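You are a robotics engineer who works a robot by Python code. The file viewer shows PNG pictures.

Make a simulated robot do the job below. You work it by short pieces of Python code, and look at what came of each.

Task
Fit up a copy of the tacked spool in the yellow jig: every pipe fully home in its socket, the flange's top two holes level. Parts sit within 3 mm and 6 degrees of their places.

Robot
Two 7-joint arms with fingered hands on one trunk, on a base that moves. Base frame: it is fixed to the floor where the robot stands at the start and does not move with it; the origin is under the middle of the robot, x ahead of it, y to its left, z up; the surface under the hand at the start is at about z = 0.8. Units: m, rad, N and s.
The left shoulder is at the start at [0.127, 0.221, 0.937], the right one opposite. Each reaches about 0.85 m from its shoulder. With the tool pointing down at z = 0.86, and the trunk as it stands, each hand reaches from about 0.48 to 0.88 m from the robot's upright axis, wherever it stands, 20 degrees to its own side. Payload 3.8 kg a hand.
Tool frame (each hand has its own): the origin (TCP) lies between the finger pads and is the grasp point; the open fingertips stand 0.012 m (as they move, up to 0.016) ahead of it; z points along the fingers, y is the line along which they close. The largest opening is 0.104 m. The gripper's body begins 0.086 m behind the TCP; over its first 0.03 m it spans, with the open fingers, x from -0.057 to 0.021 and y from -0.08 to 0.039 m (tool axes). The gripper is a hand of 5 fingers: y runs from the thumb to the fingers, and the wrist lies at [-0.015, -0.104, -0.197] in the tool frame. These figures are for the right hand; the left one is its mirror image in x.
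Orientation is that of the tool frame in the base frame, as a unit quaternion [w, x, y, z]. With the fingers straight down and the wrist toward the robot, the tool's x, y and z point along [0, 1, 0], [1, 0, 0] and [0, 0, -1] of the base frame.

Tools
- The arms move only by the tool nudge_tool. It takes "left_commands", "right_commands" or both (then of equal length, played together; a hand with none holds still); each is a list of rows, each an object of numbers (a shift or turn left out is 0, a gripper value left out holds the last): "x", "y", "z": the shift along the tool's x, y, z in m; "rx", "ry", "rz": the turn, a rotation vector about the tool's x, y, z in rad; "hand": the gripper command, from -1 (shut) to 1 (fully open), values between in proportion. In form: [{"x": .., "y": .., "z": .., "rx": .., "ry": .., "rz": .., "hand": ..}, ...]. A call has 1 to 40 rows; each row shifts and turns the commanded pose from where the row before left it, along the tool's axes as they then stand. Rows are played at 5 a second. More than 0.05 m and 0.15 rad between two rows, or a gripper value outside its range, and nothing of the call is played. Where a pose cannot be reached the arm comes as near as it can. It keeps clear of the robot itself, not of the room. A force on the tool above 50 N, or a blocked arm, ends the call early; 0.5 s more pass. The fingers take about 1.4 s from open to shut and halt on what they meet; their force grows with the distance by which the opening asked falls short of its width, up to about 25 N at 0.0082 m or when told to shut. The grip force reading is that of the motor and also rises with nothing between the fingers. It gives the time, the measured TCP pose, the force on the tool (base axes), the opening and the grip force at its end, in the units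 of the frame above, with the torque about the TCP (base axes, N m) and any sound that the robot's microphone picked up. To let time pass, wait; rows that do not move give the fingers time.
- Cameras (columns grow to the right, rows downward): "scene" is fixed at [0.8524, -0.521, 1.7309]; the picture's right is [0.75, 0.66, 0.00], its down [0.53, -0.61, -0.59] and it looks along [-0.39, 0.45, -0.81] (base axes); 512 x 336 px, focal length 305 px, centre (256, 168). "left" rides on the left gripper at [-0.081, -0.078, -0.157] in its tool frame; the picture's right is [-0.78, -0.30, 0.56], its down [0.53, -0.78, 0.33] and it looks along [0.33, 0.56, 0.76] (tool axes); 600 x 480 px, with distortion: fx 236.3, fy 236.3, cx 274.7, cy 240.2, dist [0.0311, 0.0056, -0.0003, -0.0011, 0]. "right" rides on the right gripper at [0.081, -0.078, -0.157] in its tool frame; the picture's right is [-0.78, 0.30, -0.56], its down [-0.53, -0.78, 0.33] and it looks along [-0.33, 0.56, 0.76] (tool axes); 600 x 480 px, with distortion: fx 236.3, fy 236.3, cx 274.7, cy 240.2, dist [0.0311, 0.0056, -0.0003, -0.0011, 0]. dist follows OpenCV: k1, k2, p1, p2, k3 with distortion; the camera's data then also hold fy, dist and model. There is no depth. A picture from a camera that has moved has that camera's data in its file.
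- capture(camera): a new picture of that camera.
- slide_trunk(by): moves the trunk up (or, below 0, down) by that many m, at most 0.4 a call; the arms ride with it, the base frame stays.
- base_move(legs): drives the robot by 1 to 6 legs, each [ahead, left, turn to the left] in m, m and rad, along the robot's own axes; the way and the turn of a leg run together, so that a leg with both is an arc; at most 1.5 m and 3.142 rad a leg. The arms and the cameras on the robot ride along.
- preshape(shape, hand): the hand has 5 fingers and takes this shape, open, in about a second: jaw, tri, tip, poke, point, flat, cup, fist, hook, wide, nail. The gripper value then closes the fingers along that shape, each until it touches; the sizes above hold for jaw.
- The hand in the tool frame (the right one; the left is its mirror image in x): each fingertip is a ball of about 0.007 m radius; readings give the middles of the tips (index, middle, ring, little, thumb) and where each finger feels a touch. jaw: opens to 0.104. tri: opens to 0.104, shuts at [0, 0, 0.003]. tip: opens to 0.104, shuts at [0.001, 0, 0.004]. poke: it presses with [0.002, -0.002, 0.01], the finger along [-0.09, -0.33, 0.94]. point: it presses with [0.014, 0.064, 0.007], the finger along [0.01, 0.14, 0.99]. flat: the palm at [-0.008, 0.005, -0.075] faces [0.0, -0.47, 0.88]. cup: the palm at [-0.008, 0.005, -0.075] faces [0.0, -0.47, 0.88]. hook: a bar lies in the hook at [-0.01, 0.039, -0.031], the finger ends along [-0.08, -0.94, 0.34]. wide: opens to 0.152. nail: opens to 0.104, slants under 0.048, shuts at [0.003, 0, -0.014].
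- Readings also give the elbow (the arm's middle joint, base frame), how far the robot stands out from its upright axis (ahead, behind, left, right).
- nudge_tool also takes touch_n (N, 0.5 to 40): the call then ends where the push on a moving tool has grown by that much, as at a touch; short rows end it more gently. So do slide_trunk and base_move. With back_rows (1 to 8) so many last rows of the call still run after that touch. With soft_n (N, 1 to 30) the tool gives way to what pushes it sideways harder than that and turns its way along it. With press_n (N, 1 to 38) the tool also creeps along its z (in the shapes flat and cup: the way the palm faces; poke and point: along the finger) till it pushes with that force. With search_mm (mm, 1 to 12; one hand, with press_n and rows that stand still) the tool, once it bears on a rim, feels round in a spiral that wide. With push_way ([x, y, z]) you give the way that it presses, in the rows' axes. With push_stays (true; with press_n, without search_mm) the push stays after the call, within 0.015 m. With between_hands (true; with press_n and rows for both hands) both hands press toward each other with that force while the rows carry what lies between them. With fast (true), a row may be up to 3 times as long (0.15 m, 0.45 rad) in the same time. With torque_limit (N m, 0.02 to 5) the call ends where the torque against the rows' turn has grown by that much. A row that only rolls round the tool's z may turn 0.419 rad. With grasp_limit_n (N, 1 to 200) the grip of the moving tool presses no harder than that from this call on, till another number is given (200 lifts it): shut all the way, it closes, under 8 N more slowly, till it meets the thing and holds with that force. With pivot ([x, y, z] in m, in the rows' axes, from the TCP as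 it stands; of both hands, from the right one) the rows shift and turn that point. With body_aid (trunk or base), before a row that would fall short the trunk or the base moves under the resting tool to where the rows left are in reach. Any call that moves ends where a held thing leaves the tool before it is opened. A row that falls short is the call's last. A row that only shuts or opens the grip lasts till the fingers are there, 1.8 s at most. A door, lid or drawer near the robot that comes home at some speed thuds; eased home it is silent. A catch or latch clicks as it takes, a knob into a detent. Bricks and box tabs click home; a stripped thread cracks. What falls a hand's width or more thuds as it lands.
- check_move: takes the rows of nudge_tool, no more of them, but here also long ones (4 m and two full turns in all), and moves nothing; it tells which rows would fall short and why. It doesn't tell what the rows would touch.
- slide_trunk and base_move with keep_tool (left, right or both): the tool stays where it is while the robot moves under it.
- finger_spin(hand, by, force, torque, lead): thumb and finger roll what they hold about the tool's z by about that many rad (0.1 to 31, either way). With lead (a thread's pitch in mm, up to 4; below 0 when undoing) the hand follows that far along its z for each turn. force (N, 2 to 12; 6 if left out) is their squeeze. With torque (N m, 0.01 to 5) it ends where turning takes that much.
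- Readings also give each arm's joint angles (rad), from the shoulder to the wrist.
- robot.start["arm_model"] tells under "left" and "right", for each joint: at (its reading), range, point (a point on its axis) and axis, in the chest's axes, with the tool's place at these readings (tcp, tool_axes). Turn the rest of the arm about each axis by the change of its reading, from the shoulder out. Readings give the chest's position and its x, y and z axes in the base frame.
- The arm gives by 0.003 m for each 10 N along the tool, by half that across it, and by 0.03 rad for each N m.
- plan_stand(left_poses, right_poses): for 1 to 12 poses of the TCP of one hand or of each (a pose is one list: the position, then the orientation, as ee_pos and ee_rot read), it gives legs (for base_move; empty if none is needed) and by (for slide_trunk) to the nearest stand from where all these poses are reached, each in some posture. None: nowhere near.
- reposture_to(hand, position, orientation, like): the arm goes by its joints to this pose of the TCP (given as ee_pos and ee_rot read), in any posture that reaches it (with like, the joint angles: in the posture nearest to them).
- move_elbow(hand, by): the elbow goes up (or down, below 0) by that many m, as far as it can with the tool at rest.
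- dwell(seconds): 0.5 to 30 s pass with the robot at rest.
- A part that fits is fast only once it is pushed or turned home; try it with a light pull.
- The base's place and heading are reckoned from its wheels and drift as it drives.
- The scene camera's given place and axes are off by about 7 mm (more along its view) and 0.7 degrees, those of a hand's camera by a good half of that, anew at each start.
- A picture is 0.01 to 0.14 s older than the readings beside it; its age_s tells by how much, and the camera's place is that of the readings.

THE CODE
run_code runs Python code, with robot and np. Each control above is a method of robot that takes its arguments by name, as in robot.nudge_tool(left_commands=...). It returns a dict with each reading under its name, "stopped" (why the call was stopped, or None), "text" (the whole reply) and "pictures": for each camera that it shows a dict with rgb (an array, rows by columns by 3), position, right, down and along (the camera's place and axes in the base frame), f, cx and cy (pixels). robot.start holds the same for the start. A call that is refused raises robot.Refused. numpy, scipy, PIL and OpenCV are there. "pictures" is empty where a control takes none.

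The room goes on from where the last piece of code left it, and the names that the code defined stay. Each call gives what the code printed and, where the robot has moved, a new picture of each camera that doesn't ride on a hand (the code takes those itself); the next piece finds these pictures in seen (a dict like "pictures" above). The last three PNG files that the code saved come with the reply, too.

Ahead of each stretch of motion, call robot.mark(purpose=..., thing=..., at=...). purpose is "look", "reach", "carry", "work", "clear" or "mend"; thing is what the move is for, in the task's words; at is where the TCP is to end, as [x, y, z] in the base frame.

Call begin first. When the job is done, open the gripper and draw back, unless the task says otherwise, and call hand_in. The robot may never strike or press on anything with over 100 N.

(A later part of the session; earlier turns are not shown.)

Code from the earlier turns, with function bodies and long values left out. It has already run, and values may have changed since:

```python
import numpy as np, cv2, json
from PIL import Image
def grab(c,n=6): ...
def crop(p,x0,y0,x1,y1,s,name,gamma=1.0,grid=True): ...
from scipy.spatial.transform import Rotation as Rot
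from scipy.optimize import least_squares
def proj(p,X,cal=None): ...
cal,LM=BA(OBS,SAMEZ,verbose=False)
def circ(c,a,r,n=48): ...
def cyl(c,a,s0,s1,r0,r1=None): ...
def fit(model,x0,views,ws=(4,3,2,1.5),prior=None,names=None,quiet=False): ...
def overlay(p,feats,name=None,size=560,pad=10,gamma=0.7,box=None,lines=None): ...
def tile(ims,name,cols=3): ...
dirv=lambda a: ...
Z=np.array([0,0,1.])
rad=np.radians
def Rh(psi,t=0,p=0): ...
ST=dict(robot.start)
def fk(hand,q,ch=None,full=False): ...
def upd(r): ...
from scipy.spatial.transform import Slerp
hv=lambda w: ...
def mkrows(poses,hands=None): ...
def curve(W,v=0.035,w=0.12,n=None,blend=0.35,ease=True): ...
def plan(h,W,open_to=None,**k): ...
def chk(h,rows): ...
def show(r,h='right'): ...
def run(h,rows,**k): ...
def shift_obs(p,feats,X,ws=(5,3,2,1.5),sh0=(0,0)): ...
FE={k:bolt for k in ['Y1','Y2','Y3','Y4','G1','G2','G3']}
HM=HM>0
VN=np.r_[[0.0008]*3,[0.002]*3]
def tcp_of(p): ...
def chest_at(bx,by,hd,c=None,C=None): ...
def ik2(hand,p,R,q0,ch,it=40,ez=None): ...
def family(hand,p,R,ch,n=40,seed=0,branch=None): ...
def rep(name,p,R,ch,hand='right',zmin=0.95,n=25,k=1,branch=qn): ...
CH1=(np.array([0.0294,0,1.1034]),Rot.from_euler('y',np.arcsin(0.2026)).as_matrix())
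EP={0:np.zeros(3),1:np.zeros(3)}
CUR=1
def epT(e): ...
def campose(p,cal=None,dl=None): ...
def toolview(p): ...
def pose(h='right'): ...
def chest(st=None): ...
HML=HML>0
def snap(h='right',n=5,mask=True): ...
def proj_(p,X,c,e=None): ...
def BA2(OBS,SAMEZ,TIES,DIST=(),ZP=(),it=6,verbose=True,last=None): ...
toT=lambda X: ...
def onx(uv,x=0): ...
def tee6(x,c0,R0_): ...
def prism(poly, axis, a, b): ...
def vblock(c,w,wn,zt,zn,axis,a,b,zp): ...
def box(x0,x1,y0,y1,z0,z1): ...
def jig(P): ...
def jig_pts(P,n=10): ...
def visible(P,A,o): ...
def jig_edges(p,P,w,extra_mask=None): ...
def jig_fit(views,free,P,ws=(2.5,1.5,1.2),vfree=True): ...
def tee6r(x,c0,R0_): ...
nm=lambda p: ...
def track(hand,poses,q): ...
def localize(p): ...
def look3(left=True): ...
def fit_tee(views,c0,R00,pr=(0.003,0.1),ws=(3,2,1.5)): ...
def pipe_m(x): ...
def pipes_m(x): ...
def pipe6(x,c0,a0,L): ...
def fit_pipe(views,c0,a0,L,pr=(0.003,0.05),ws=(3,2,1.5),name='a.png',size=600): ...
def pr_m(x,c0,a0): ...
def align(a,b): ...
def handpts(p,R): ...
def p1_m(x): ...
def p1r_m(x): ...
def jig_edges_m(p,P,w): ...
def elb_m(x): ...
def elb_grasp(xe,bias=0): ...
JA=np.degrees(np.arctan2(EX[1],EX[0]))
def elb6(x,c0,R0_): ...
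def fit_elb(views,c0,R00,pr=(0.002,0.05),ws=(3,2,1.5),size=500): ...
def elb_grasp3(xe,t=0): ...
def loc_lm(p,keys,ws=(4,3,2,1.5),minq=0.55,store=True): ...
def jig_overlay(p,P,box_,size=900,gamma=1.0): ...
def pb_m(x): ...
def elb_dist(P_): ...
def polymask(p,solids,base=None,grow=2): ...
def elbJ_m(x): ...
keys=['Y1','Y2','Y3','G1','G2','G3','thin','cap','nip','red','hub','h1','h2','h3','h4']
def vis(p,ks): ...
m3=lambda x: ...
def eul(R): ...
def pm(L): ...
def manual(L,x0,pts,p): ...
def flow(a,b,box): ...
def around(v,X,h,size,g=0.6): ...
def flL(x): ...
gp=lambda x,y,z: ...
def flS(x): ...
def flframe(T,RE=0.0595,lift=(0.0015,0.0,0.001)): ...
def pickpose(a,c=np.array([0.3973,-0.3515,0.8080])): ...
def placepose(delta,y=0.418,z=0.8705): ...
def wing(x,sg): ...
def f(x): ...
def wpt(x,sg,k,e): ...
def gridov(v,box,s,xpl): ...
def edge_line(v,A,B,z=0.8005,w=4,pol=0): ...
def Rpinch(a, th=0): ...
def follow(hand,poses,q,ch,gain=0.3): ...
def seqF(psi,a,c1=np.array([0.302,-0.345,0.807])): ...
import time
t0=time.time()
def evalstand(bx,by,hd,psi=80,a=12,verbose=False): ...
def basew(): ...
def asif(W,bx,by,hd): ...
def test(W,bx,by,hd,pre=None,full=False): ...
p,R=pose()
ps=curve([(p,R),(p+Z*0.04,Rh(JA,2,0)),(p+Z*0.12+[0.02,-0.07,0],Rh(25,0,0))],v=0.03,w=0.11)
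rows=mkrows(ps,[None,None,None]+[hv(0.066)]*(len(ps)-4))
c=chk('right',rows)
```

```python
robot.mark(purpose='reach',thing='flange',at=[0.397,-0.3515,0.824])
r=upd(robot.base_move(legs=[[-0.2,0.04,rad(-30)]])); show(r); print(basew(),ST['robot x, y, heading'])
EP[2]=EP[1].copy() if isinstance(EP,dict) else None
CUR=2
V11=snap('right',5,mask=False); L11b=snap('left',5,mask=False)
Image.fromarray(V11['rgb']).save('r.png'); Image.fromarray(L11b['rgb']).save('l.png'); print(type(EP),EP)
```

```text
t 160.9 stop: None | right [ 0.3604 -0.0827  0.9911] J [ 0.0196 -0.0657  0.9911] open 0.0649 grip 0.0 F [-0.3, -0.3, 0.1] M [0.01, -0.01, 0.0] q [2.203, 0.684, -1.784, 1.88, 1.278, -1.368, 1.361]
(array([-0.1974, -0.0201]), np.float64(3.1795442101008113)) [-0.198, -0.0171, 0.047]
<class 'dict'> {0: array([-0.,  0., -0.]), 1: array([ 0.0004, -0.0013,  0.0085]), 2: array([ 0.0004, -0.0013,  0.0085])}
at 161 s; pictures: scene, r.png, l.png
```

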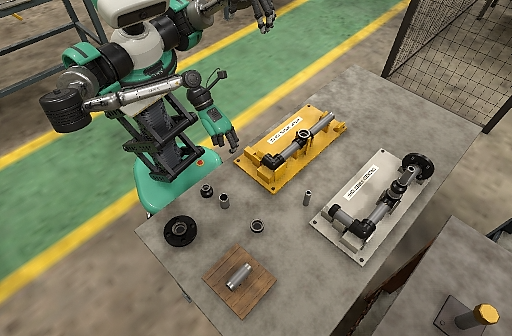

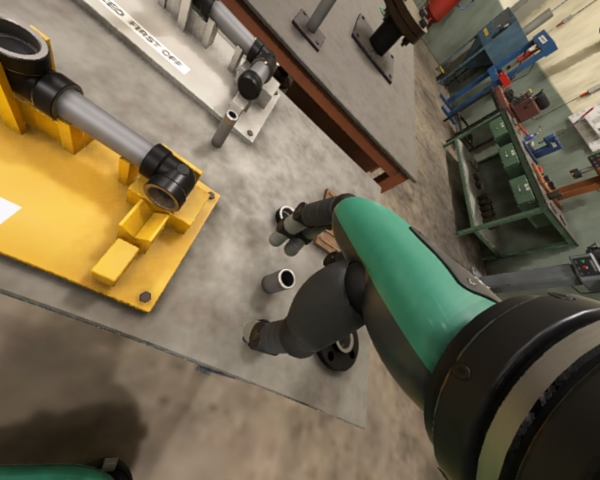

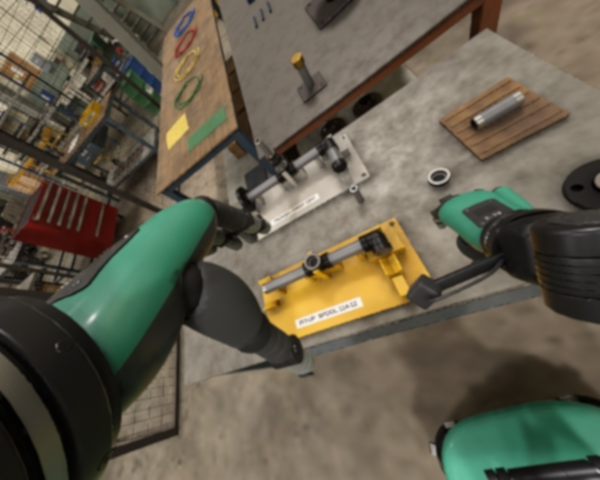

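```python
def unocc(v,ks):
    M=HM if v['cam']=='right' else HML
    return [k for k in vis(v,ks) if not M[int(proj(v,LM[k])[1]),int(proj(v,LM[k])[0])]]
def reloc(views,keysl,ws=(6,4,2.5,1.5)):
    for it in range(2):
        O=[]
        for v,ks in zip(views,keysl):
            v['dl']=np.zeros(6) if it==0 else v['dl']
            for k in ks:
                r=shift_obs(v,FE[k](LM[k]),LM[k],ws if it==0 else (2,1.5))
                if r is not None and r[2]>0.5: O.append((v,k,r[0]))
        def f(x):
            r=[]
            for v,k,uv in O:
                i=[j for j,w in enumerate(views) if w is v][0]
                r.append((proj({**v,'dl':x[3+6*i:9+6*i],'epv':x[:3]},LM[k])-uv)/0.4)
            return np.concatenate(r+[x[3+6*i:9+6*i]/VN for i in range(len(views))])
        s=least_squares(f,np.r_[EP[CUR],np.zeros(6*len(views))],x_scale=1e-3,loss='soft_l1'); EP[CUR]=s.x[:3].copy()
        for i,v in enumerate(views): v['dl']=s.x[3+6*i:9+6*i].copy()
    print('EP',EP[CUR],[(v['cam'][0],k,np.round(s.fun[2*i:2*i+2]*0.4,1).tolist()) for i,(v,k,_) in enumerate(O)],[v['dl'] for v in views])
kR=[k for k in unocc(V11,keys) if k not in('hub','cap','red')]; kL=[k for k in unocc(L11b,keys) if k not in('nip','red','Y1','hub')]
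print(kR,kL)
reloc([V11,L11b],[kR,kL])
def marks(v,ks,s=2):
    b=crop(v,0,0,v['rgb'].shape[1],v['rgb'].shape[0],s,None,0.8,False)
    for k in ks:
        u=proj(v,LM[k]); cv2.drawMarker(b,(int((u[0]+.5)*s),int((u[1]+.5)*s)),(255,0,0),cv2.MARKER_CROSS,7,1)
    return b
tile([marks(V11,kR)[:900,:800],marks(L11b,kL)[:900,400:]],'a.png')
```

```text
['Y1', 'Y2', 'G1', 'G2', 'thin', 'h3', 'h4'] ['Y2', 'G1', 'G2', 'thin', 'cap', 'h1']
EP [-0.0011 -0.0027  0.0025] [('r', 'Y1', [0.1, 0.1]), ('r', 'Y2', [-0.0, -0.1]), ('r', 'G1', [0.1, 0.0]), ('r', 'G2', [0.2, 0.2]), ('r', 'thin', [-0.2, -0.2]), ('r', 'h3', [-0.1, -0.0]), ('r', 'h4', [-0.1, -0.0]), ('l', 'Y2', [-0.1, -0.3]), ('l', 'G1', [0.1, -0.2]), ('l', 'G2', [-0.5, 0.1]), ('l', 'thin', [-0.0, 0.2]), ('l', 'cap', [0.1, 0.1]), ('l', 'h1', [0.1, 0.0])] [array([-0.0001,  0.0001,  0.0002, -0.0003, -0.0003,  0.0006]), array([-0.0001, -0.    , -0.0001, -0.0001, -0.0003, -0.0005])]
at 161 s; pictures: a.png
```

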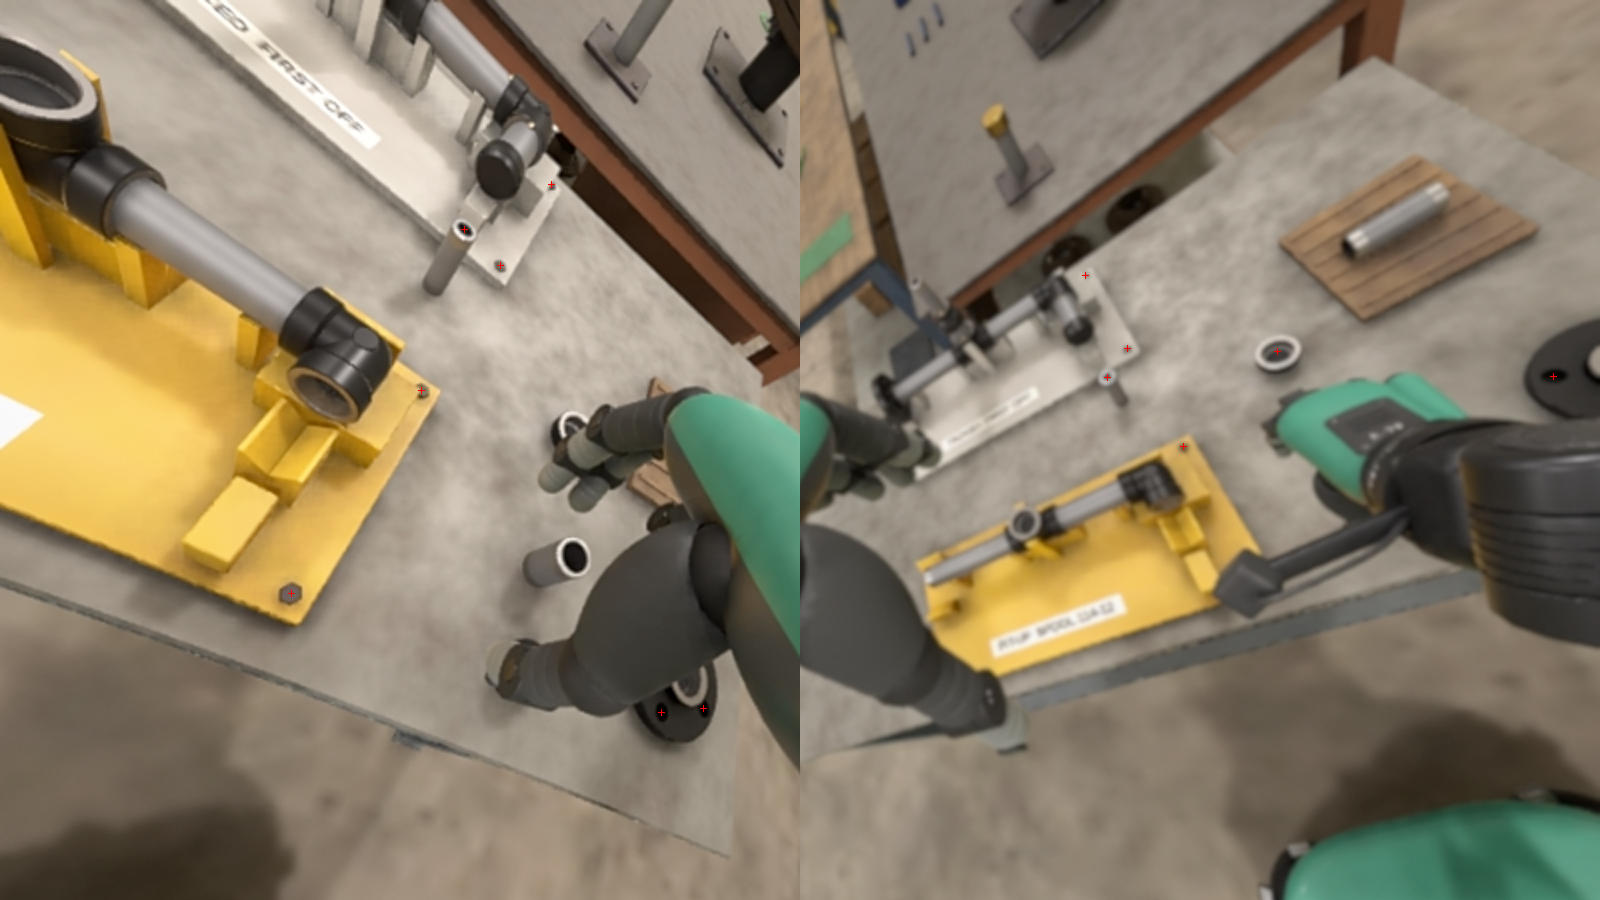

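```python
p,R=pose()
cH=np.array([0.3973,-0.3515,0.825]); RH=Rh(80)
W=[(np.array([0.385,-0.26,0.965]),Rh(45)),(cH+Z*0.075,Rh(76)),(cH+Z*0.04,RH)]
ps=curve([pose()]+W,v=0.035,w=0.125); rows=mkrows(ps); c=chk('right',rows)
Wf,_=seqF(80,8); c2=robot.check_move(right_commands=mkrows([pose()]+W+Wf[1:])); print(c2['text'][:300])
if 'every row' in c['text'] and 'every row' in c2['text']:
    r=run('right',rows)
    V12=snap('right',5,mask=False); Image.fromarray(V12['rgb']).save('r.png')
```

```text
CHECK 15 every row is in reach
right fingertips at the last pose, as now bent (base frame): [[0.396, -0.309, 0.86], [0.414, -0.312, 0.86], [0.421, -0.361, 0.919], [0.432, -0.364, 0.926], [0.391, -0.389, 0.861]]
every row is in reach
right fingertips at the last pose, as now bent (base frame): [[0.335, -0.301, 0.895], [0.352, -0.295, 0.895], [0.382, -0.335, 0.953], [0.393, -0.333, 0.96], [0.368, -0.374, 0.895]]
t 164.3 stop: None | right [ 0.3981 -0.3516  0.8647] J [ 0.0753 -0.3315  0.8647] open 0.065 grip 0.0 F [-0.4, 0.3, 0.3] M [0.01, 0.0, 0.0] q [1.763, 1.025, -1.646, 1.086, 2.25, -1.34, -1.396]
    right joints allow a turn about the tool's z of: [4.189, -0.698]
at 164 s; pictures: scene, r.png
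```

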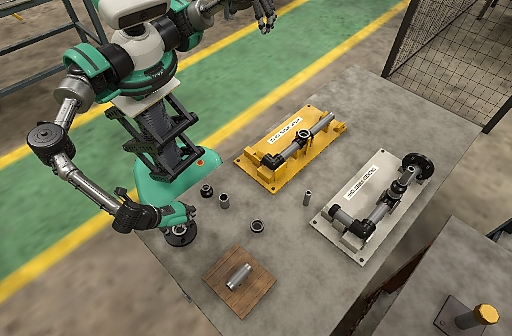

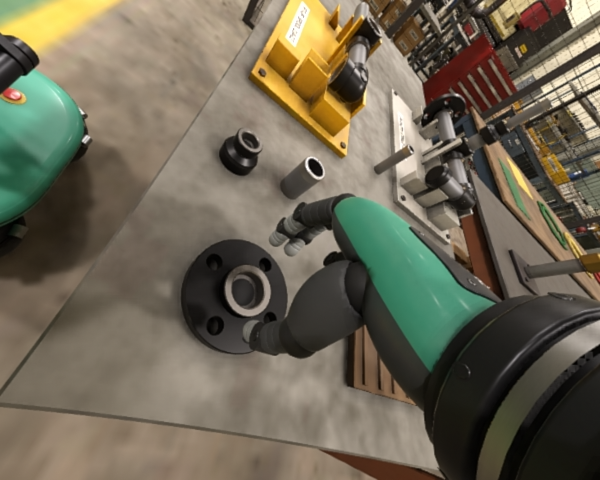

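```python
loc_lm(V12,unocc(V12,['Y1','Y2','G1','thin','nip','red','hub','h1','h3','h4']),store=False); V12['mask']=HM
fl2=lambda x:flL([x[0],x[1],0.8134,0.0539,0.8246,0.0238,x[2],0.0398,0.8007])
x12=fit(fl2,[0.3973,-0.3515,1.102],[V12],ws=(3,2,1.5))
E=edge_line(V12,[0.2745,-0.44],[0.289,-0.22],w=4); pe=np.polyfit(E[:,1],E[:,0],1); print(pe,np.polyval(pe,-0.345),np.round(E[::4,:2],4).tolist())
tile([overlay(V12,fl2(x12),size=600),crop(V12,0,180,200,420,3,None,0.8)],'a.png')
print(tcp_of(V12)[0],pose()[0])
```

```text
loc [-0.0004  0.0001  0.0014 -0.0017  0.0001  0.0005] [('Y1', [0.0, 0.2]), ('Y2', [0.1, 0.1]), ('G1', [0.1, -0.0]), ('nip', [0.0, 0.0]), ('red', [-0.2, 0.1]), ('hub', [-0.1, -0.2]), ('h1', [-0.1, -0.0]), ('h3', [-0.0, -0.4]), ('h4', [0.1, 0.3])]
[ 0.3971 -0.3517  1.1034] med res 0.2 513
[0.0795 0.3077] 0.2802272752761727 [[0.2732, -0.4393], [0.2747, -0.4168], [0.2762, -0.3943], [0.2777, -0.3718], [0.2791, -0.3493], [0.2826, -0.3274], [0.2843, -0.3048], [0.2856, -0.2822], [0.2872, -0.2596], [0.2887, -0.237]]
[ 0.3984 -0.3513  0.8643] [ 0.3981 -0.3516  0.8647]
at 164 s; pictures: a.png
```

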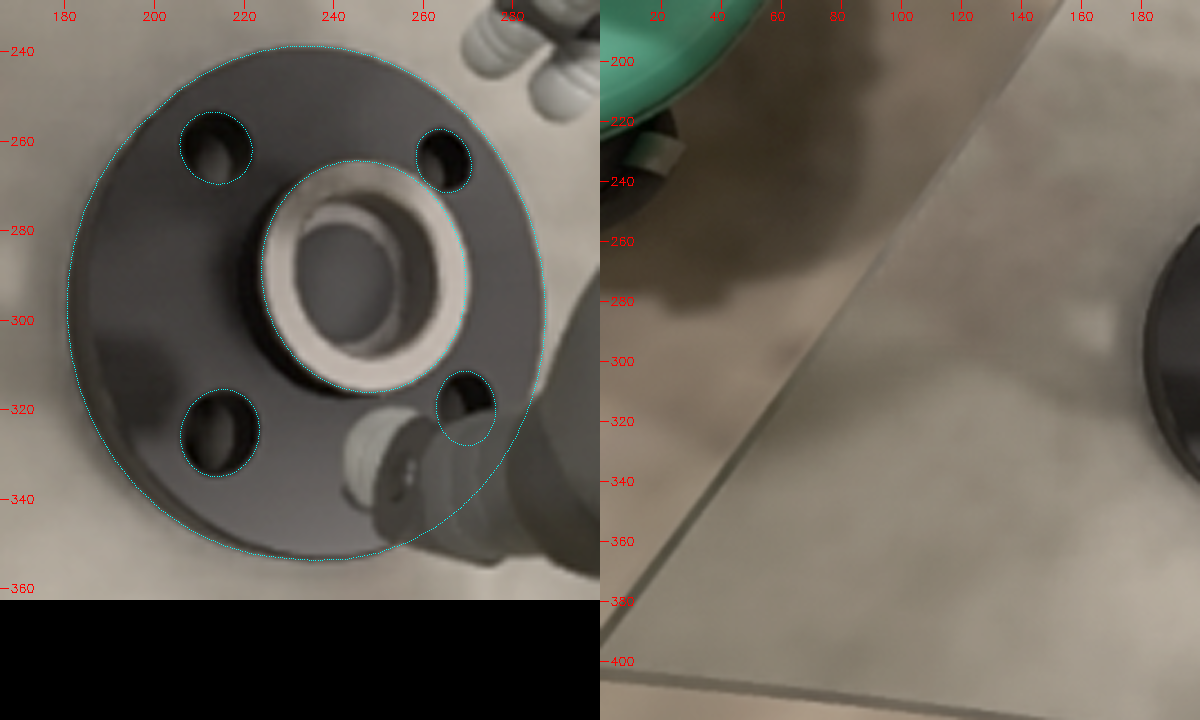

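```python
cH=np.array([0.3970,-0.3518,0.8255])
rows=plan('right',[(cH,RH)],open_to=0.059,v=0.009)
r=run('right',rows,touch_n=4)
r=run('right',[dict(hand=hv(0.040))]); print(r['right_fingertips'])
V13=snap('right',3,mask=False); V13['mask']=HM
x13=fit(fl2,x12,[V13],ws=(3,2,1.5)); print(tcp_of(V13)[0])
overlay(V13,fl2(x13),'a.png',size=600)
```

```text
t 166.8 stop: stopped in row 7 (right hand): the force on the tool changed by as much as was asked; the commanded pose now lies on the row's line, as far along as the tool got | right [ 0.3968 -0.3525  0.8276] J [ 0.0741 -0.3325  0.8276] open 0.0586 grip 0.1 F [0.7, -0.4, 2.1] M [0.08, -0.04, 0.01] q [1.676, 1.004, -1.649, 1.056, 2.253, -1.274, -1.443]
    right_touch: [-, [-0.0119, 0.0357, 0.0111], -, -, -]
    right joints allow a turn about the tool's z of: [4.189, -0.698]
    stopped in row 7 (right hand): the force on the tool changed by as much as was asked; the commanded pose now lies on the row's line, as far along as the tool got
t 167.9 stop: None | right [ 0.3962 -0.3528  0.8267] J [ 0.0735 -0.3328  0.8267] open 0.0424 grip 14.5 F [0.5, -0.7, 1.3] M [0.08, 0.0, -0.06] q [1.676, 1.002, -1.649, 1.054, 2.251, -1.276, -1.442]
    left_mean force: [0.11, 0.04, -0.18]
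    right_mean force: [0.02, 0.38, 1.62]
    right_touch: [[0.0081, 0.0249, 0.0055], [-0.0059, 0.0225, 0.0028], -, -, [-0.0002, -0.0247, 0.0034]]
    right joints allow a turn about the tool's z of: [4.189, -0.698]
[[0.009, 0.0276, 0.004], [-0.0085, 0.0265, 0.0033], [-0.0244, -0.0075, -0.058], [-0.0365, -0.0072, -0.0632], [-0.0003, -0.028, 0.0034]]
[ 0.3966 -0.352   1.0983] med res 0.2 356
[ 0.3973 -0.3526  0.8273]
at 168 s; pictures: scene, a.png
```

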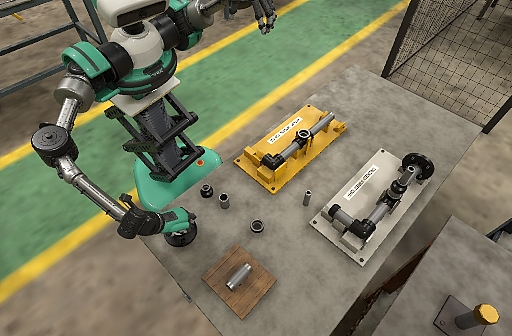

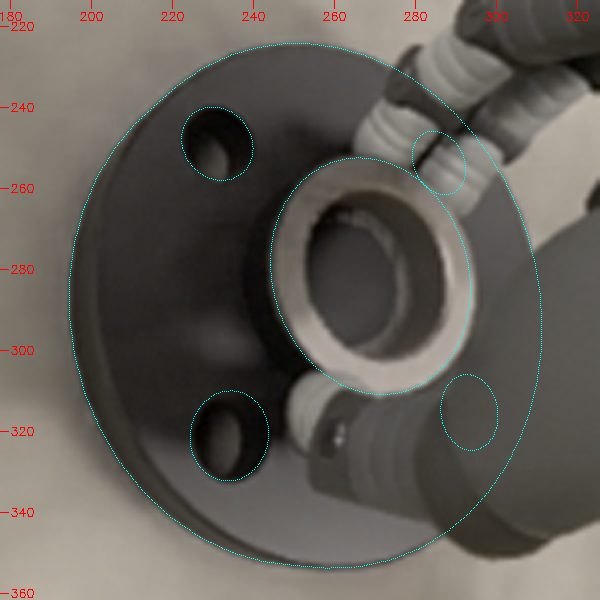

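```python
p,R=pose()
tg=p+np.array([0.3020-0.3966,0.002,0.0003])
robot.mark(purpose='carry',thing='flange, to overhang the table edge',at=list(map(float,tg)))
rows=plan('right',[(tg,Rot.from_euler('z',rad(-10)).as_matrix()@R)],v=0.012)
r=run('right',rows)
V14=snap('right',4,mask=False); loc_lm(V14,unocc(V14,['Y1','Y2','G1','thin','nip','red']),store=False); V14['mask']=HM
x14=fit(fl2,[0.302,-0.350,1.098-rad(10)],[V14],ws=(5,3,2,1.5)); print(tcp_of(V14)[0],np.degrees(x14[2])-45)
tile([overlay(V14,fl2(x14),size=700,pad=60,lines=[([0.2814-0.1*0.067,-0.445,0.8005],[0.2814+0.1*0.067,-0.245,0.8005])])],'a.png')
```

```text
t 170.4 stop: None | right [ 0.3029 -0.3512  0.8277] J [-0.0197 -0.3374  0.8277] open 0.0427 grip 8.9 F [3.0, -1.3, 0.5] M [0.04, 0.0, 0.0] q [1.651, 1.417, -1.641, 1.66, 2.122, -1.042, -1.134]
    right_touch: [[0.0076, 0.0252, 0.0049], [-0.007, 0.0227, 0.0041], -, -, [-0.0001, -0.0247, 0.0028]]
    right joints allow a turn about the tool's z of: [3.491, -2.269]
loc [-0.0005  0.0001  0.0003 -0.0004 -0.0003 -0.0005] [('Y1', [0.1, 0.2]), ('Y2', [0.1, -0.1]), ('G1', [0.1, -0.1]), ('nip', [-0.2, -0.2]), ('red', [-0.2, 0.2])]
[ 0.3033 -0.3512  0.9292] med res 0.2 324
[ 0.303  -0.3509  0.8273] 8.238039196594237
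at 170 s; pictures: scene, a.png
```

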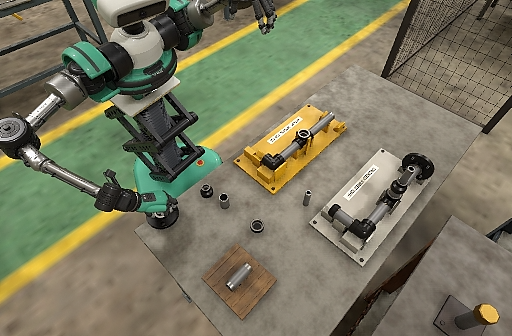

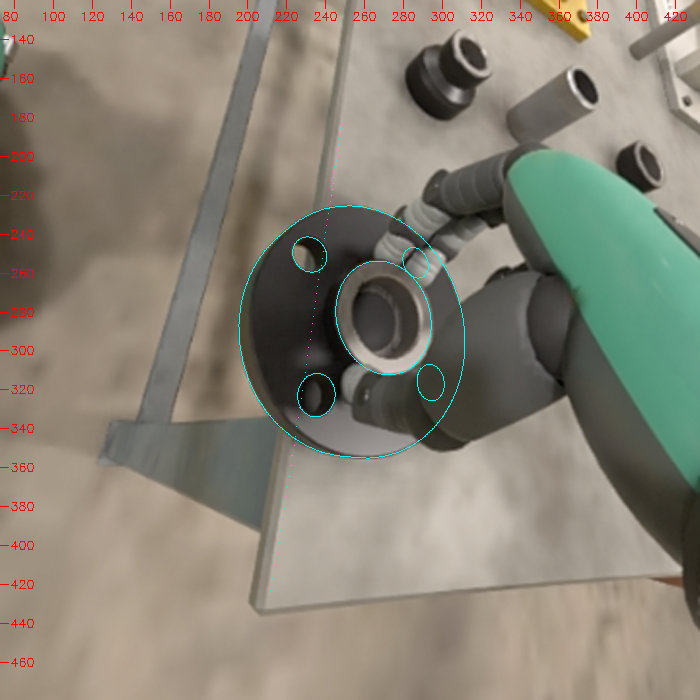

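```python
def handpts(op):
    h=op/2+0.0075
    S=[(0.009,h,0.004,0.007),(-0.009,h,0.004,0.007),(0,-h,0.003,0.0075),(0.009,h+0.012,-0.009,0.009),(-0.009,h+0.013,-0.007,0.009),(0,-h-0.008,-0.015,0.011),(0.009,h*0.6+0.025,-0.033,0.01),(-0.009,h*0.6+0.028,-0.033,0.01),(0,-h*0.5-0.022,-0.045,0.018),(-0.027,0.015,-0.04,0.011),(-0.043,0.012,-0.05,0.011),(0.081,-0.078,-0.157,0.028),(-0.015,-0.104,-0.197,0.05)]
    S+=[(x,y,z,0.008) for x in(-0.05,0.014) for y,z in((0.03,-0.075),(-0.04,-0.08),(0.03,-0.1),(-0.072,-0.11))]
    return np.array(S)
def d_table(X):
    e=(X[...,0]-(0.2814+0.067*(X[...,1]+0.345)))*0.998
    a=np.stack([np.maximum(-e,0),np.maximum(X[...,2]-0.8005,0)],-1); return np.where((e>0)&(X[...,2]<0.8005),-0.001,np.linalg.norm(a,axis=-1))
def d_cyl(X,c,z0,z1,r):
    a=np.stack([np.maximum(np.linalg.norm(X[...,:2]-c[:2],axis=-1)-r,0),np.maximum(np.maximum(z0-X[...,2],X[...,2]-z1),0)],-1); return np.linalg.norm(a,axis=-1)
cF=np.array([x14[0],x14[1],0.807]); aF=np.degrees(x14[2])-45; dF=dirv(rad(aF))
RP=Rpinch(aF,0); pP=cF-dF*0.0415
p,R=pose(); sl=Slerp([0,1],Rot.from_matrix([R,RP])); sR=lambda u:sl(u).as_matrix()
W=[(p+Z*0.032,sR(0.03)),(np.array([0.262,-0.357,0.875]),sR(0.42)),(pP-dF*0.042+Z*0.02,sR(0.85)),(pP-dF*0.03,RP),(pP-dF*0.012,RP),(pP,RP)]
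ps=curve([(p,R)]+W,v=0.016,w=0.135); n=len(ps)-1
ops=[0.058 if i<8 else 0.042 for i in range(n)]
for (pp,RR),op in zip(ps[1:],ops):
    H=handpts(op); X=pp+H[:,:3]@RR.T
    print('%.3f %.3f %.3f'%((d_table(X)-H[:,3]).min(),(d_cyl(X,cF,0.8005,0.8134,0.054)-H[:,3]).min(),(d_cyl(X,cF,0.8005,0.8246,0.024)-H[:,3]).min()),end=' | ')
rowsP=mkrows(ps,[hv(o) for o in ops]); c=chk('right',rowsP)
```

```text
0.022 0.009 0.007 | 0.034 0.021 0.014 | 0.045 0.032 0.023 | 0.046 0.033 0.024 | 0.045 0.032 0.024 | 0.044 0.031 0.024 | 0.044 0.031 0.025 | 0.045 0.030 0.027 | 0.049 0.031 0.028 | 0.048 0.028 0.029 | 0.048 0.024 0.028 | 0.046 0.019 0.028 | 0.043 0.014 0.028 | 0.042 0.011 0.031 | 0.043 0.009 0.036 | 0.045 0.011 0.041 | 0.048 0.016 0.046 | 0.050 0.019 0.049 | 0.047 0.018 0.047 | 0.041 0.017 0.043 | 0.033 0.018 0.036 | 0.018 0.015 0.022 | 0.009 0.015 0.014 | 0.005 0.015 0.011 | CHECK 24 right hand would fall short: row 16, 17, 18 (row 16: joint 4 at its end (1 is at the shoulder); short by 0.004 m and 0.07 rad; another posture of the arm reaches the last pose; with body_aid the robot looks for a place from which the rows are in reach)
right fingertips at the last pose, as now bent (base frame): [[0.266, -0.362, 0.779], [0.264, -0.345, 0.779], [0.194, -0.339, 0.812], [0.188, -0.328, 0.813], [0.264, -0.354, 0.837]]
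at 170 s; pictures: scene
```

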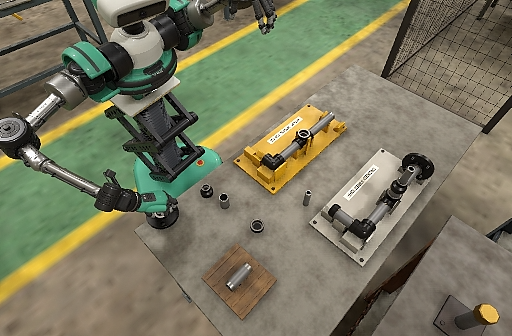

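```python
Rz_=lambda a:Rot.from_euler('z',rad(a)).as_matrix()
W=[(p+Z*0.032,sR(0.03)),(np.array([0.262,-0.364,0.872]),Rz_(6)@sR(0.42)),(pP-dF*0.038+Z*0.016+[0,-0.014,0],Rz_(12)@sR(0.85)),(pP-dF*0.024+[0,-0.005,0],Rz_(5)@RP),(pP-dF*0.010,RP),(pP,RP)]
ps=curve([(p,R)]+W,v=0.016,w=0.135); n=len(ps)-1
ops=[0.058 if i<8 else 0.042 for i in range(n)]
m=[]
for (pp,RR),op in zip(ps[1:],ops):
    H=handpts(op); X=pp+H[:,:3]@RR.T
    m.append([(d_table(X)-H[:,3]).min(),(d_cyl(X,cF,0.8005,0.8134,0.054)-H[:,3]).min(),(d_cyl(X,cF,0.8005,0.8246,0.024)-H[:,3]).min()])
m=np.array(m); print(m.min(0),np.round(m[:,1],3))
rowsP=[dict(hand=hv(0.058))]+mkrows(ps,[hv(o) for o in ops]); c=chk('right',rowsP)
if 'every row' in c['text'] and m.min()>0.004:
    robot.mark(purpose='reach',thing="flange's overhanging rim",at=list(map(float,pP)))
    r=run('right',rowsP)
    V15=snap('right',4,mask=False); Image.fromarray(V15['rgb']).save('r.png')
```

```text
[0.0055 0.0078 0.0068] [0.009 0.021 0.032 0.033 0.032 0.03  0.029 0.028 0.029 0.027 0.023 0.018 0.013 0.01  0.008 0.008 0.012 0.016 0.019 0.016 0.016 0.015 0.015 0.015]
CHECK 25 every row is in reach
right fingertips at the last pose, as now bent (base frame): [[0.266, -0.361, 0.779], [0.264, -0.345, 0.779], [0.194, -0.339, 0.812], [0.188, -0.327, 0.813], [0.264, -0.354, 0.837]]
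t 176.7 stop: None | right [ 0.2612 -0.3562  0.8072] J [-0.061  -0.3452  0.8072] open 0.0423 grip 0.2 F [0.4, -0.6, -0.4] M [-0.04, 0.04, -0.02] q [2.009, 1.953, -2.471, 2.358, 0.101, -0.476, -2.014]
    right joints allow a turn about the tool's z of: [6.283, -2.443]
at 177 s; pictures: scene, r.png
```

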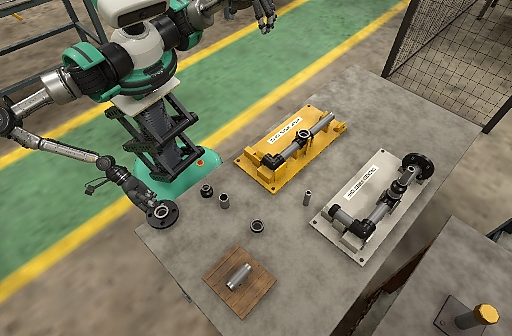

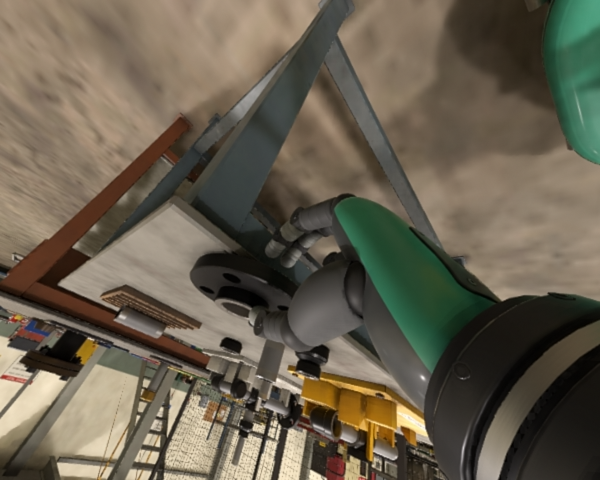

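```python
V15['mask']=HM
x15=fit(fl2,x14,[V15],ws=(3,2,1.5)); p,R=tcp_of(V15); print('centre in tool',R.T@(np.r_[x15[:2],0.807]-p),np.degrees(x15[2])-45,eul(R))
b=overlay(V15,fl2(x15),None,size=800,gamma=0.55)
Image.fromarray(b[::-1,::-1]).save('a.png')
```

```text
[ 0.3095 -0.348   0.9902] med res 0.38 195
centre in tool [-0.0004 -0.0002  0.0485] 11.735640568392355 [188.4  -0.2  89.7]
at 177 s; pictures: a.png
```

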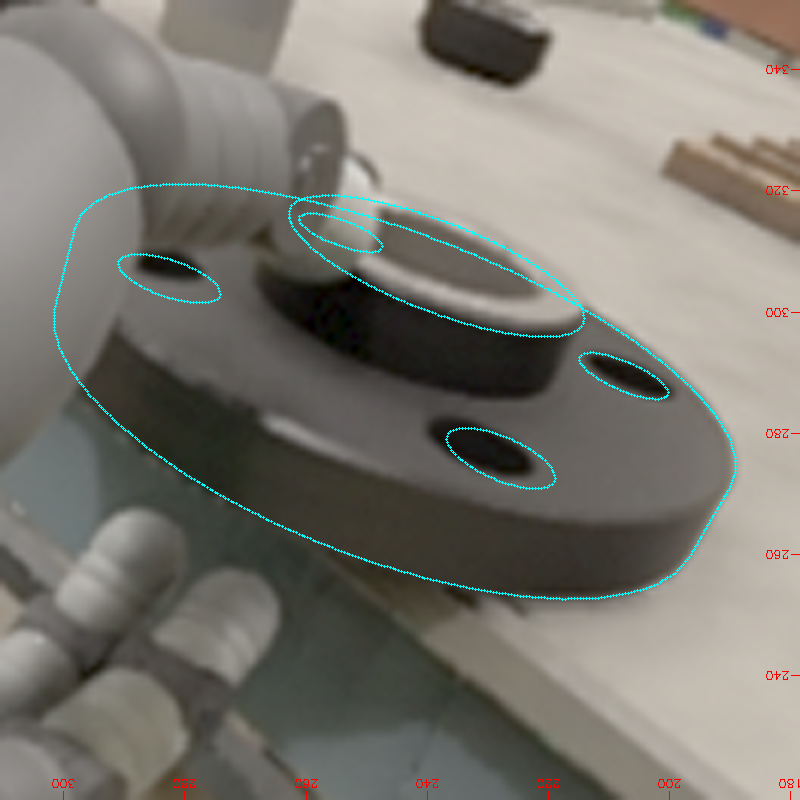

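```python
fl3=lambda x:flL([x[0],x[1],0.8134+x[3],0.0539,0.8246+x[3],0.0238,x[2],0.0398,0.8007+x[3]])
for dz in (0,-0.002,-0.003):
    x15=fit(fl3,np.r_[x14,dz],[V15],ws=(3,2,1.5,1.2))
p,R=tcp_of(V15); print('centre in tool',R.T@(np.r_[x15[:2],0.807+x15[3]]-p),np.degrees(x15[2])-45)
S15=grab('scene',6); xs=fit(fl2,x14,[S15],ws=(1.5,1.2))
b=overlay(V15,fl3(x15),None,size=800,gamma=0.55)
tile([np.ascontiguousarray(b[::-1,::-1]),overlay(S15,fl2(x14),size=800)],'a.png')
```

```text
[ 0.2996 -0.3508  0.916   0.0044] med res 0.47 236
[ 0.2915 -0.353   0.9592  0.0036] med res 0.26 68
[ 0.2916 -0.353   0.9425  0.0035] med res 0.25 70
centre in tool [ 0.0019 -0.0037  0.03  ] 9.003225577905624
[ 0.3043 -0.3506  0.924 ] med res 0.1 183
at 177 s; pictures: a.png
```

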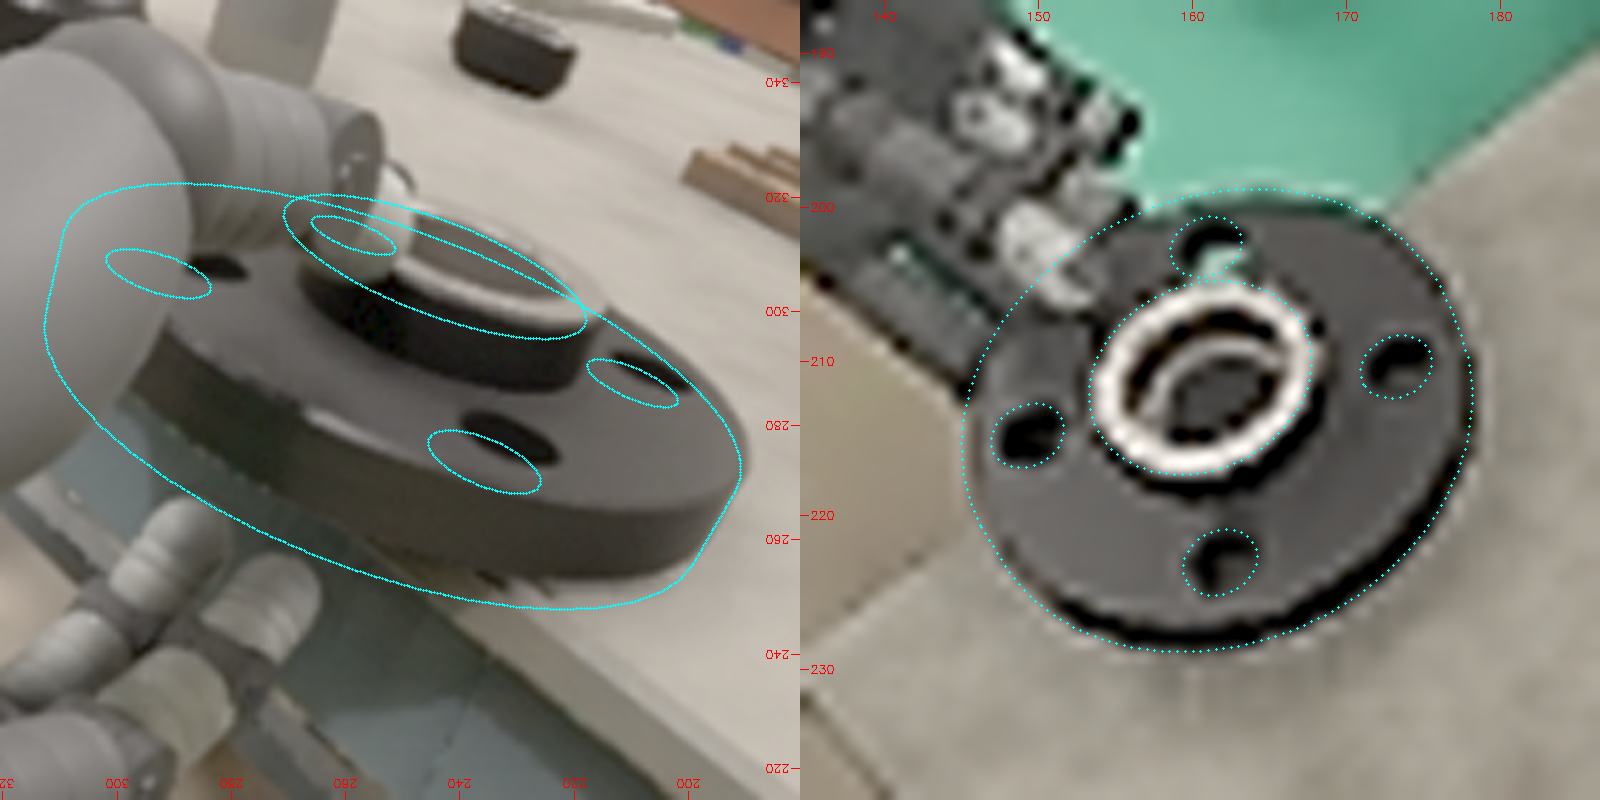

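```python
hp=lambda x,k:np.r_[x[0],x[1],0.8134+x[3]]+0.0398*dirv(x[2]+k*np.pi/2)
print([np.round(proj(V15,hp(np.r_[x14,0],k)),1).tolist() for k in range(4)])
ob=[(2,(230.8,277.3)),(3,(207.2,289.3)),(1,(282.5,307.3))]
s=least_squares(lambda x:np.concatenate([proj(V15,hp(x,k))-np.array(uv) for k,uv in ob]),np.r_[x14,0],x_scale=1e-3); print(s.x,s.fun)
x15=fit(fl3,s.x,[V15],ws=(1.5,1.2))
p,R=tcp_of(V15); print('centre in tool',R.T@(np.r_[x15[:2],0.807+x15[3]]-p),np.degrees(x15[2])-45)
b=overlay(V15,fl3(x15),None,size=900,gamma=0.55); Image.fromarray(b).save('a.png')
```

```text
[[253.6, 311.1], [285.4, 304.7], [231.6, 273.4], [206.9, 286.2]]
[ 0.3118 -0.3463  0.9309 -0.0004] [-0.0742  0.2049 -0.0025 -0.14    0.0839 -0.0982]
[ 0.3042 -0.3494  0.9365  0.0025] med res 0.32 231
centre in tool [ 0.0002 -0.0027  0.043 ] 8.658513949694928
at 177 s; pictures: a.png
```

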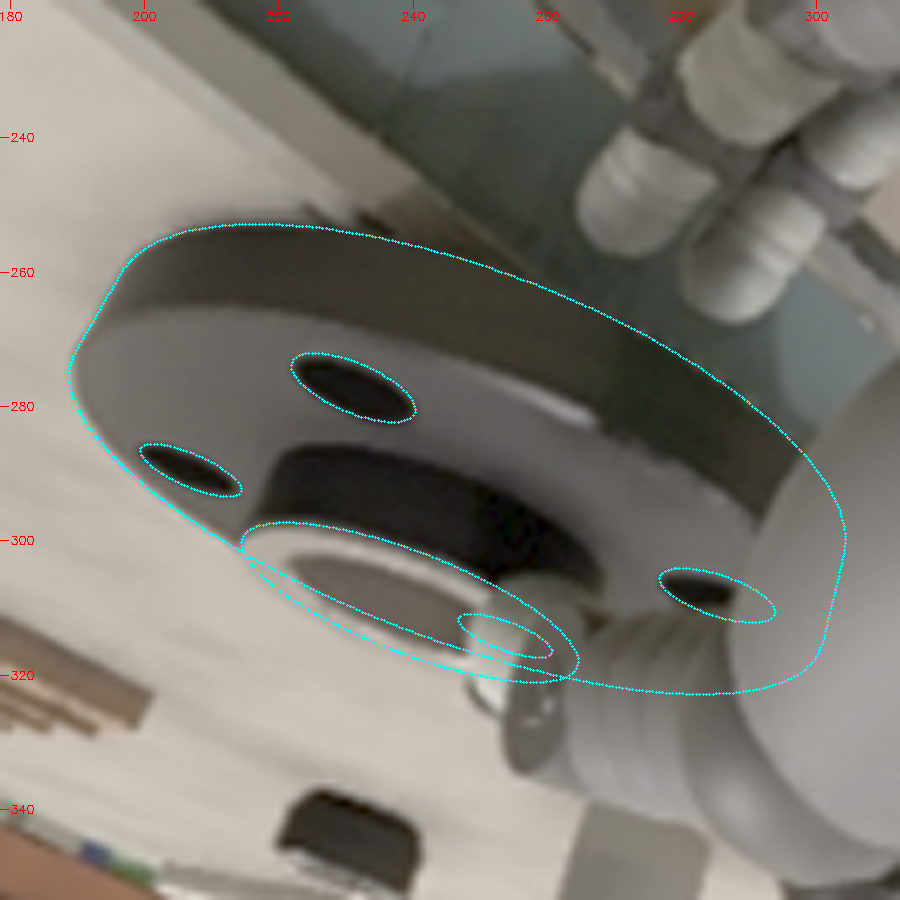

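```python
r=run('right',[dict(y=-0.0015,z=0.001,hand=hv(0.028)),dict(y=-0.001,z=0.001,hand=hv(0.02)),dict(hand=-1)]); print(r['right_fingertips'])
V16=snap('right',4,mask=False); V16['mask']=HM
x16=fit(fl3,x15,[V16],ws=(3,2,1.5,1.2))
p,R=tcp_of(V16); print('centre in tool',R.T@(np.r_[x16[:2],0.807+x16[3]]-p),np.degrees(x16[2])-45)
b=overlay(V16,fl3(x16),None,size=800,gamma=0.55,pad=25); Image.fromarray(b).save('a.png')
```

```text
t 178.9 stop: None | right [ 0.2629 -0.356   0.8082] J [-0.0593 -0.3449  0.8082] open 0.0102 grip 25.0 F [-1.4, 0.4, 0.6] M [0.0, 0.05, -0.02] q [1.976, 1.932, -2.44, 2.358, 0.094, -0.482, -1.984]
    right_touch: [[0.0097, 0.0078, 0.0053], [-0.0103, 0.0075, 0.0032], -, -, [0.0014, -0.0063, 0.0016]]
    right joints allow a turn about the tool's z of: [6.283, -2.443]
[[0.0091, 0.0123, 0.004], [-0.01, 0.0122, 0.0027], [-0.025, -0.0073, -0.0606], [-0.0356, -0.0085, -0.0659], [0.0003, -0.0114, 0.0019]]
[ 0.3017 -0.3521  0.9457  0.0025] med res 0.42 281
centre in tool [ 0.001  -0.0011  0.0381] 9.185774180064847
at 179 s; pictures: scene, a.png
```

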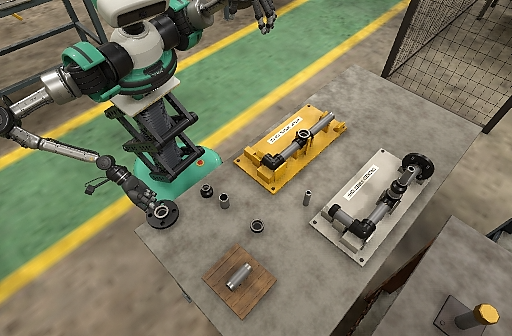

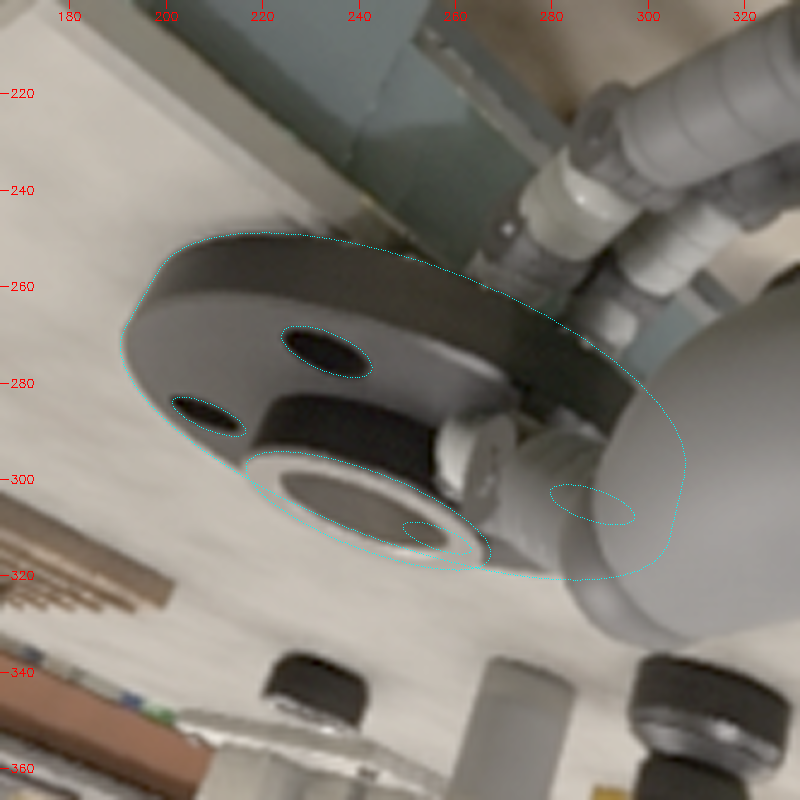

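```python
p,R=pose(); pv_t=np.array([0.0005,0.0055,0.0935]); piv=p+R@pv_t; a0=np.degrees(np.arctan2(R[1,2],R[0,2])); print(piv,a0)
ths=[0,2.5,7,13,19.5,26,32.5,39,45,51,56.5,61.5,66,70,74,77.5,81,84,86.5,88.5,89.6,90]
yaw=np.interp(ths,[0,26,39,51,61.5,70,77.5,84,88.5,90],[0,0,-4,-13,-25,-38,-51,-63,-73,-77])
ps=[(p,R)]
for th,yw in zip(ths[1:],yaw[1:]):
    Rk=Rpinch(a0+yw,th); ps.append((piv-Rk@pv_t+Z*np.interp(th,[0,80,90],[0,0,0.002]),Rk))
rows=mkrows(ps); print(np.round([np.linalg.norm([r_['rx'],r_['ry'],r_['rz']]) for r_ in rows],3))
c=chk('right',rows)
if 'every row' in c['text']:
    robot.mark(purpose='carry',thing='flange, stood up on its rim',at=list(map(float,ps[-1][0])))
    r=run('right',rows); print(r['right_fingertips'])
    V17=snap('right',4,mask=False); crop(V17,150,180,390,400,4,'a.png',0.6)
```

```text
[ 0.3555 -0.3427  0.8022] 8.455578944230542
[0.039 0.079 0.105 0.113 0.113 0.119 0.119 0.131 0.131 0.146 0.132 0.143 0.128 0.14  0.122 0.128 0.11  0.106 0.085 0.055 0.02 ]
CHECK 21 every row is in reach
right fingertips at the last pose, as now bent (base frame): [[0.346, -0.338, 0.895], [0.363, -0.331, 0.896], [0.384, -0.343, 0.959], [0.395, -0.34, 0.965], [0.361, -0.356, 0.897]]
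t 184.4 stop: None | right [ 0.3584 -0.3479  0.9007] J [ 0.0354 -0.3305  0.9007] open 0.0085 grip 24.9 F [0.2, 0.1, -9.3] M [0.07, -0.07, -0.05] q [1.778, 0.955, -1.578, 1.033, 2.203, -1.717, -1.77]
    right_touch: [[0.0105, 0.0071, 0.0041], [-0.0105, 0.007, 0.0029], -, -, [0.0021, -0.0066, 0.0017]]
    right joints allow a turn about the tool's z of: [4.538, -1.222]
[[0.0112, 0.0118, 0.0037], [-0.0087, 0.0116, 0.0031], [-0.0254, -0.0045, -0.0654], [-0.0369, -0.0058, -0.0703], [0.0019, -0.0121, 0.002]]
at 184 s; pictures: scene, a.png
```

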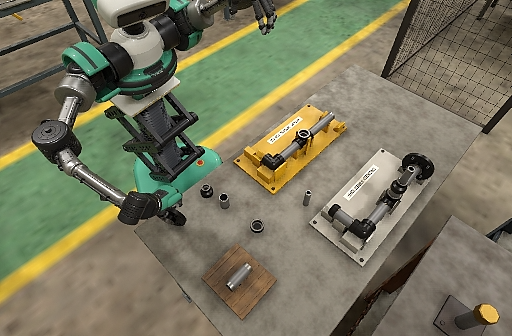

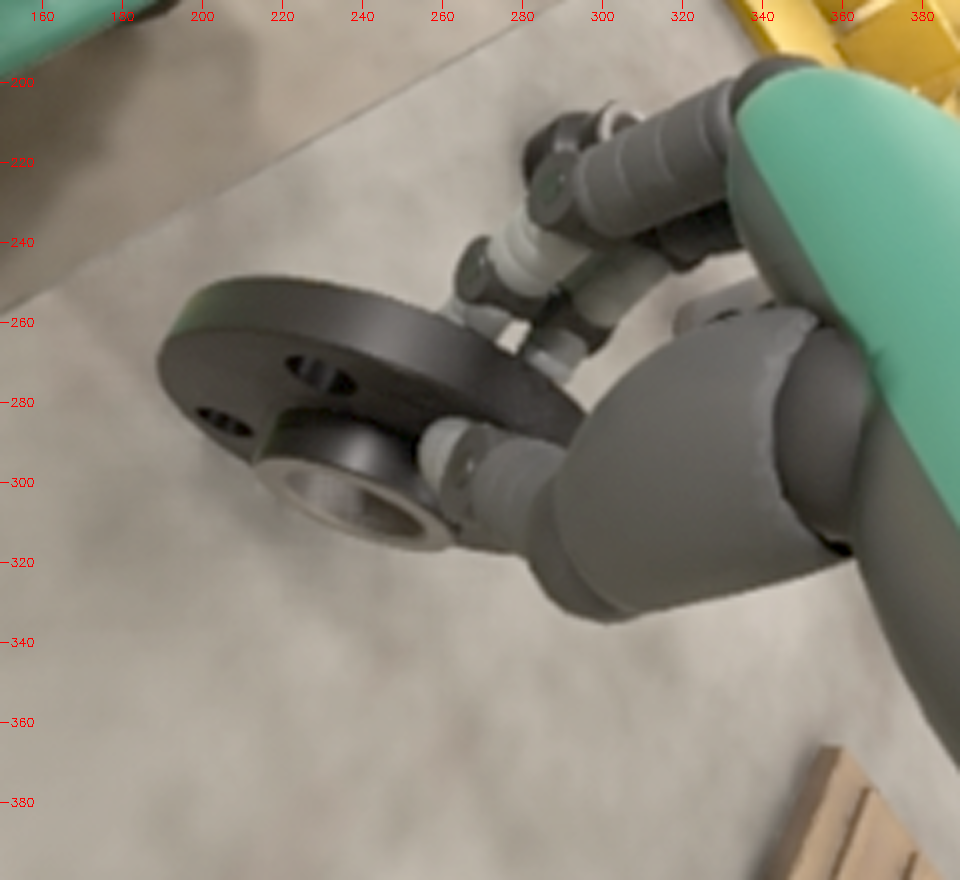

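```python
def fl6(x,c0,F0,holes=(0,1,2,3)):
    F=Rot.from_rotvec(x[3:6]).as_matrix()@F0; c=c0+x[:3]; n=F[:,2]
    return [([cyl(c,n,-0.0064,0.0064,0.0539),cyl(c,n,0,0.0176,0.0238)],1),([circ(c+n*0.0176,n,0.0238)],-1),([circ(c+n*0.0176,n,0.0175)],1)]+[([circ(c+n*0.0064+0.0398*(F[:,0]*np.cos(np.pi/4+k*np.pi/2)+F[:,1]*np.sin(np.pi/4+k*np.pi/2)),n,0.0078)],1) for k in holes]
FT0=np.array([[1.,0,0],[0,0,1],[0,-1,0]]).T   # columns: lateral, down(tool z), hub direction (-y)
def fit_fl(views,c0,F0,holes=(0,1,2,3),ws=(3,2,1.5,1.2),size=700,pr=(0.003,0.05)):
    x=fit(lambda x:fl6(x,c0,F0,holes),np.zeros(6),views,ws=ws,prior=[pr[0]]*3+[pr[1]]*3)
    tile([overlay(v,fl6(x,c0,F0),size=size,pad=14,gamma=0.55) for v in views],'a.png'); return c0+x[:3],Rot.from_rotvec(x[3:6]).as_matrix()@F0
print(np.linalg.det(FT0))
mk=HM.copy(); mk[283:320,252:300]=True; V17['mask']=mk
p,R=tcp_of(V17)
c17,F17=fit_fl([V17],p+R@[0.001,-0.001,0.040],R@FT0,holes=(0,3))
print('in tool',R.T@(c17-p),np.degrees(Rot.from_matrix(R.T@F17@FT0.T).as_rotvec()),'bottom z',c17[2]-0.054)
```

```text
1.0
[-0.0017 -0.0027  0.0045  0.0314 -0.0092 -0.0095] med res 0.17 327
in tool [ 0.0035 -0.0029  0.0355] [-1.4805 -1.148   0.549 ] bottom z 0.810843422867666
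at 184 s; pictures: a.png
```

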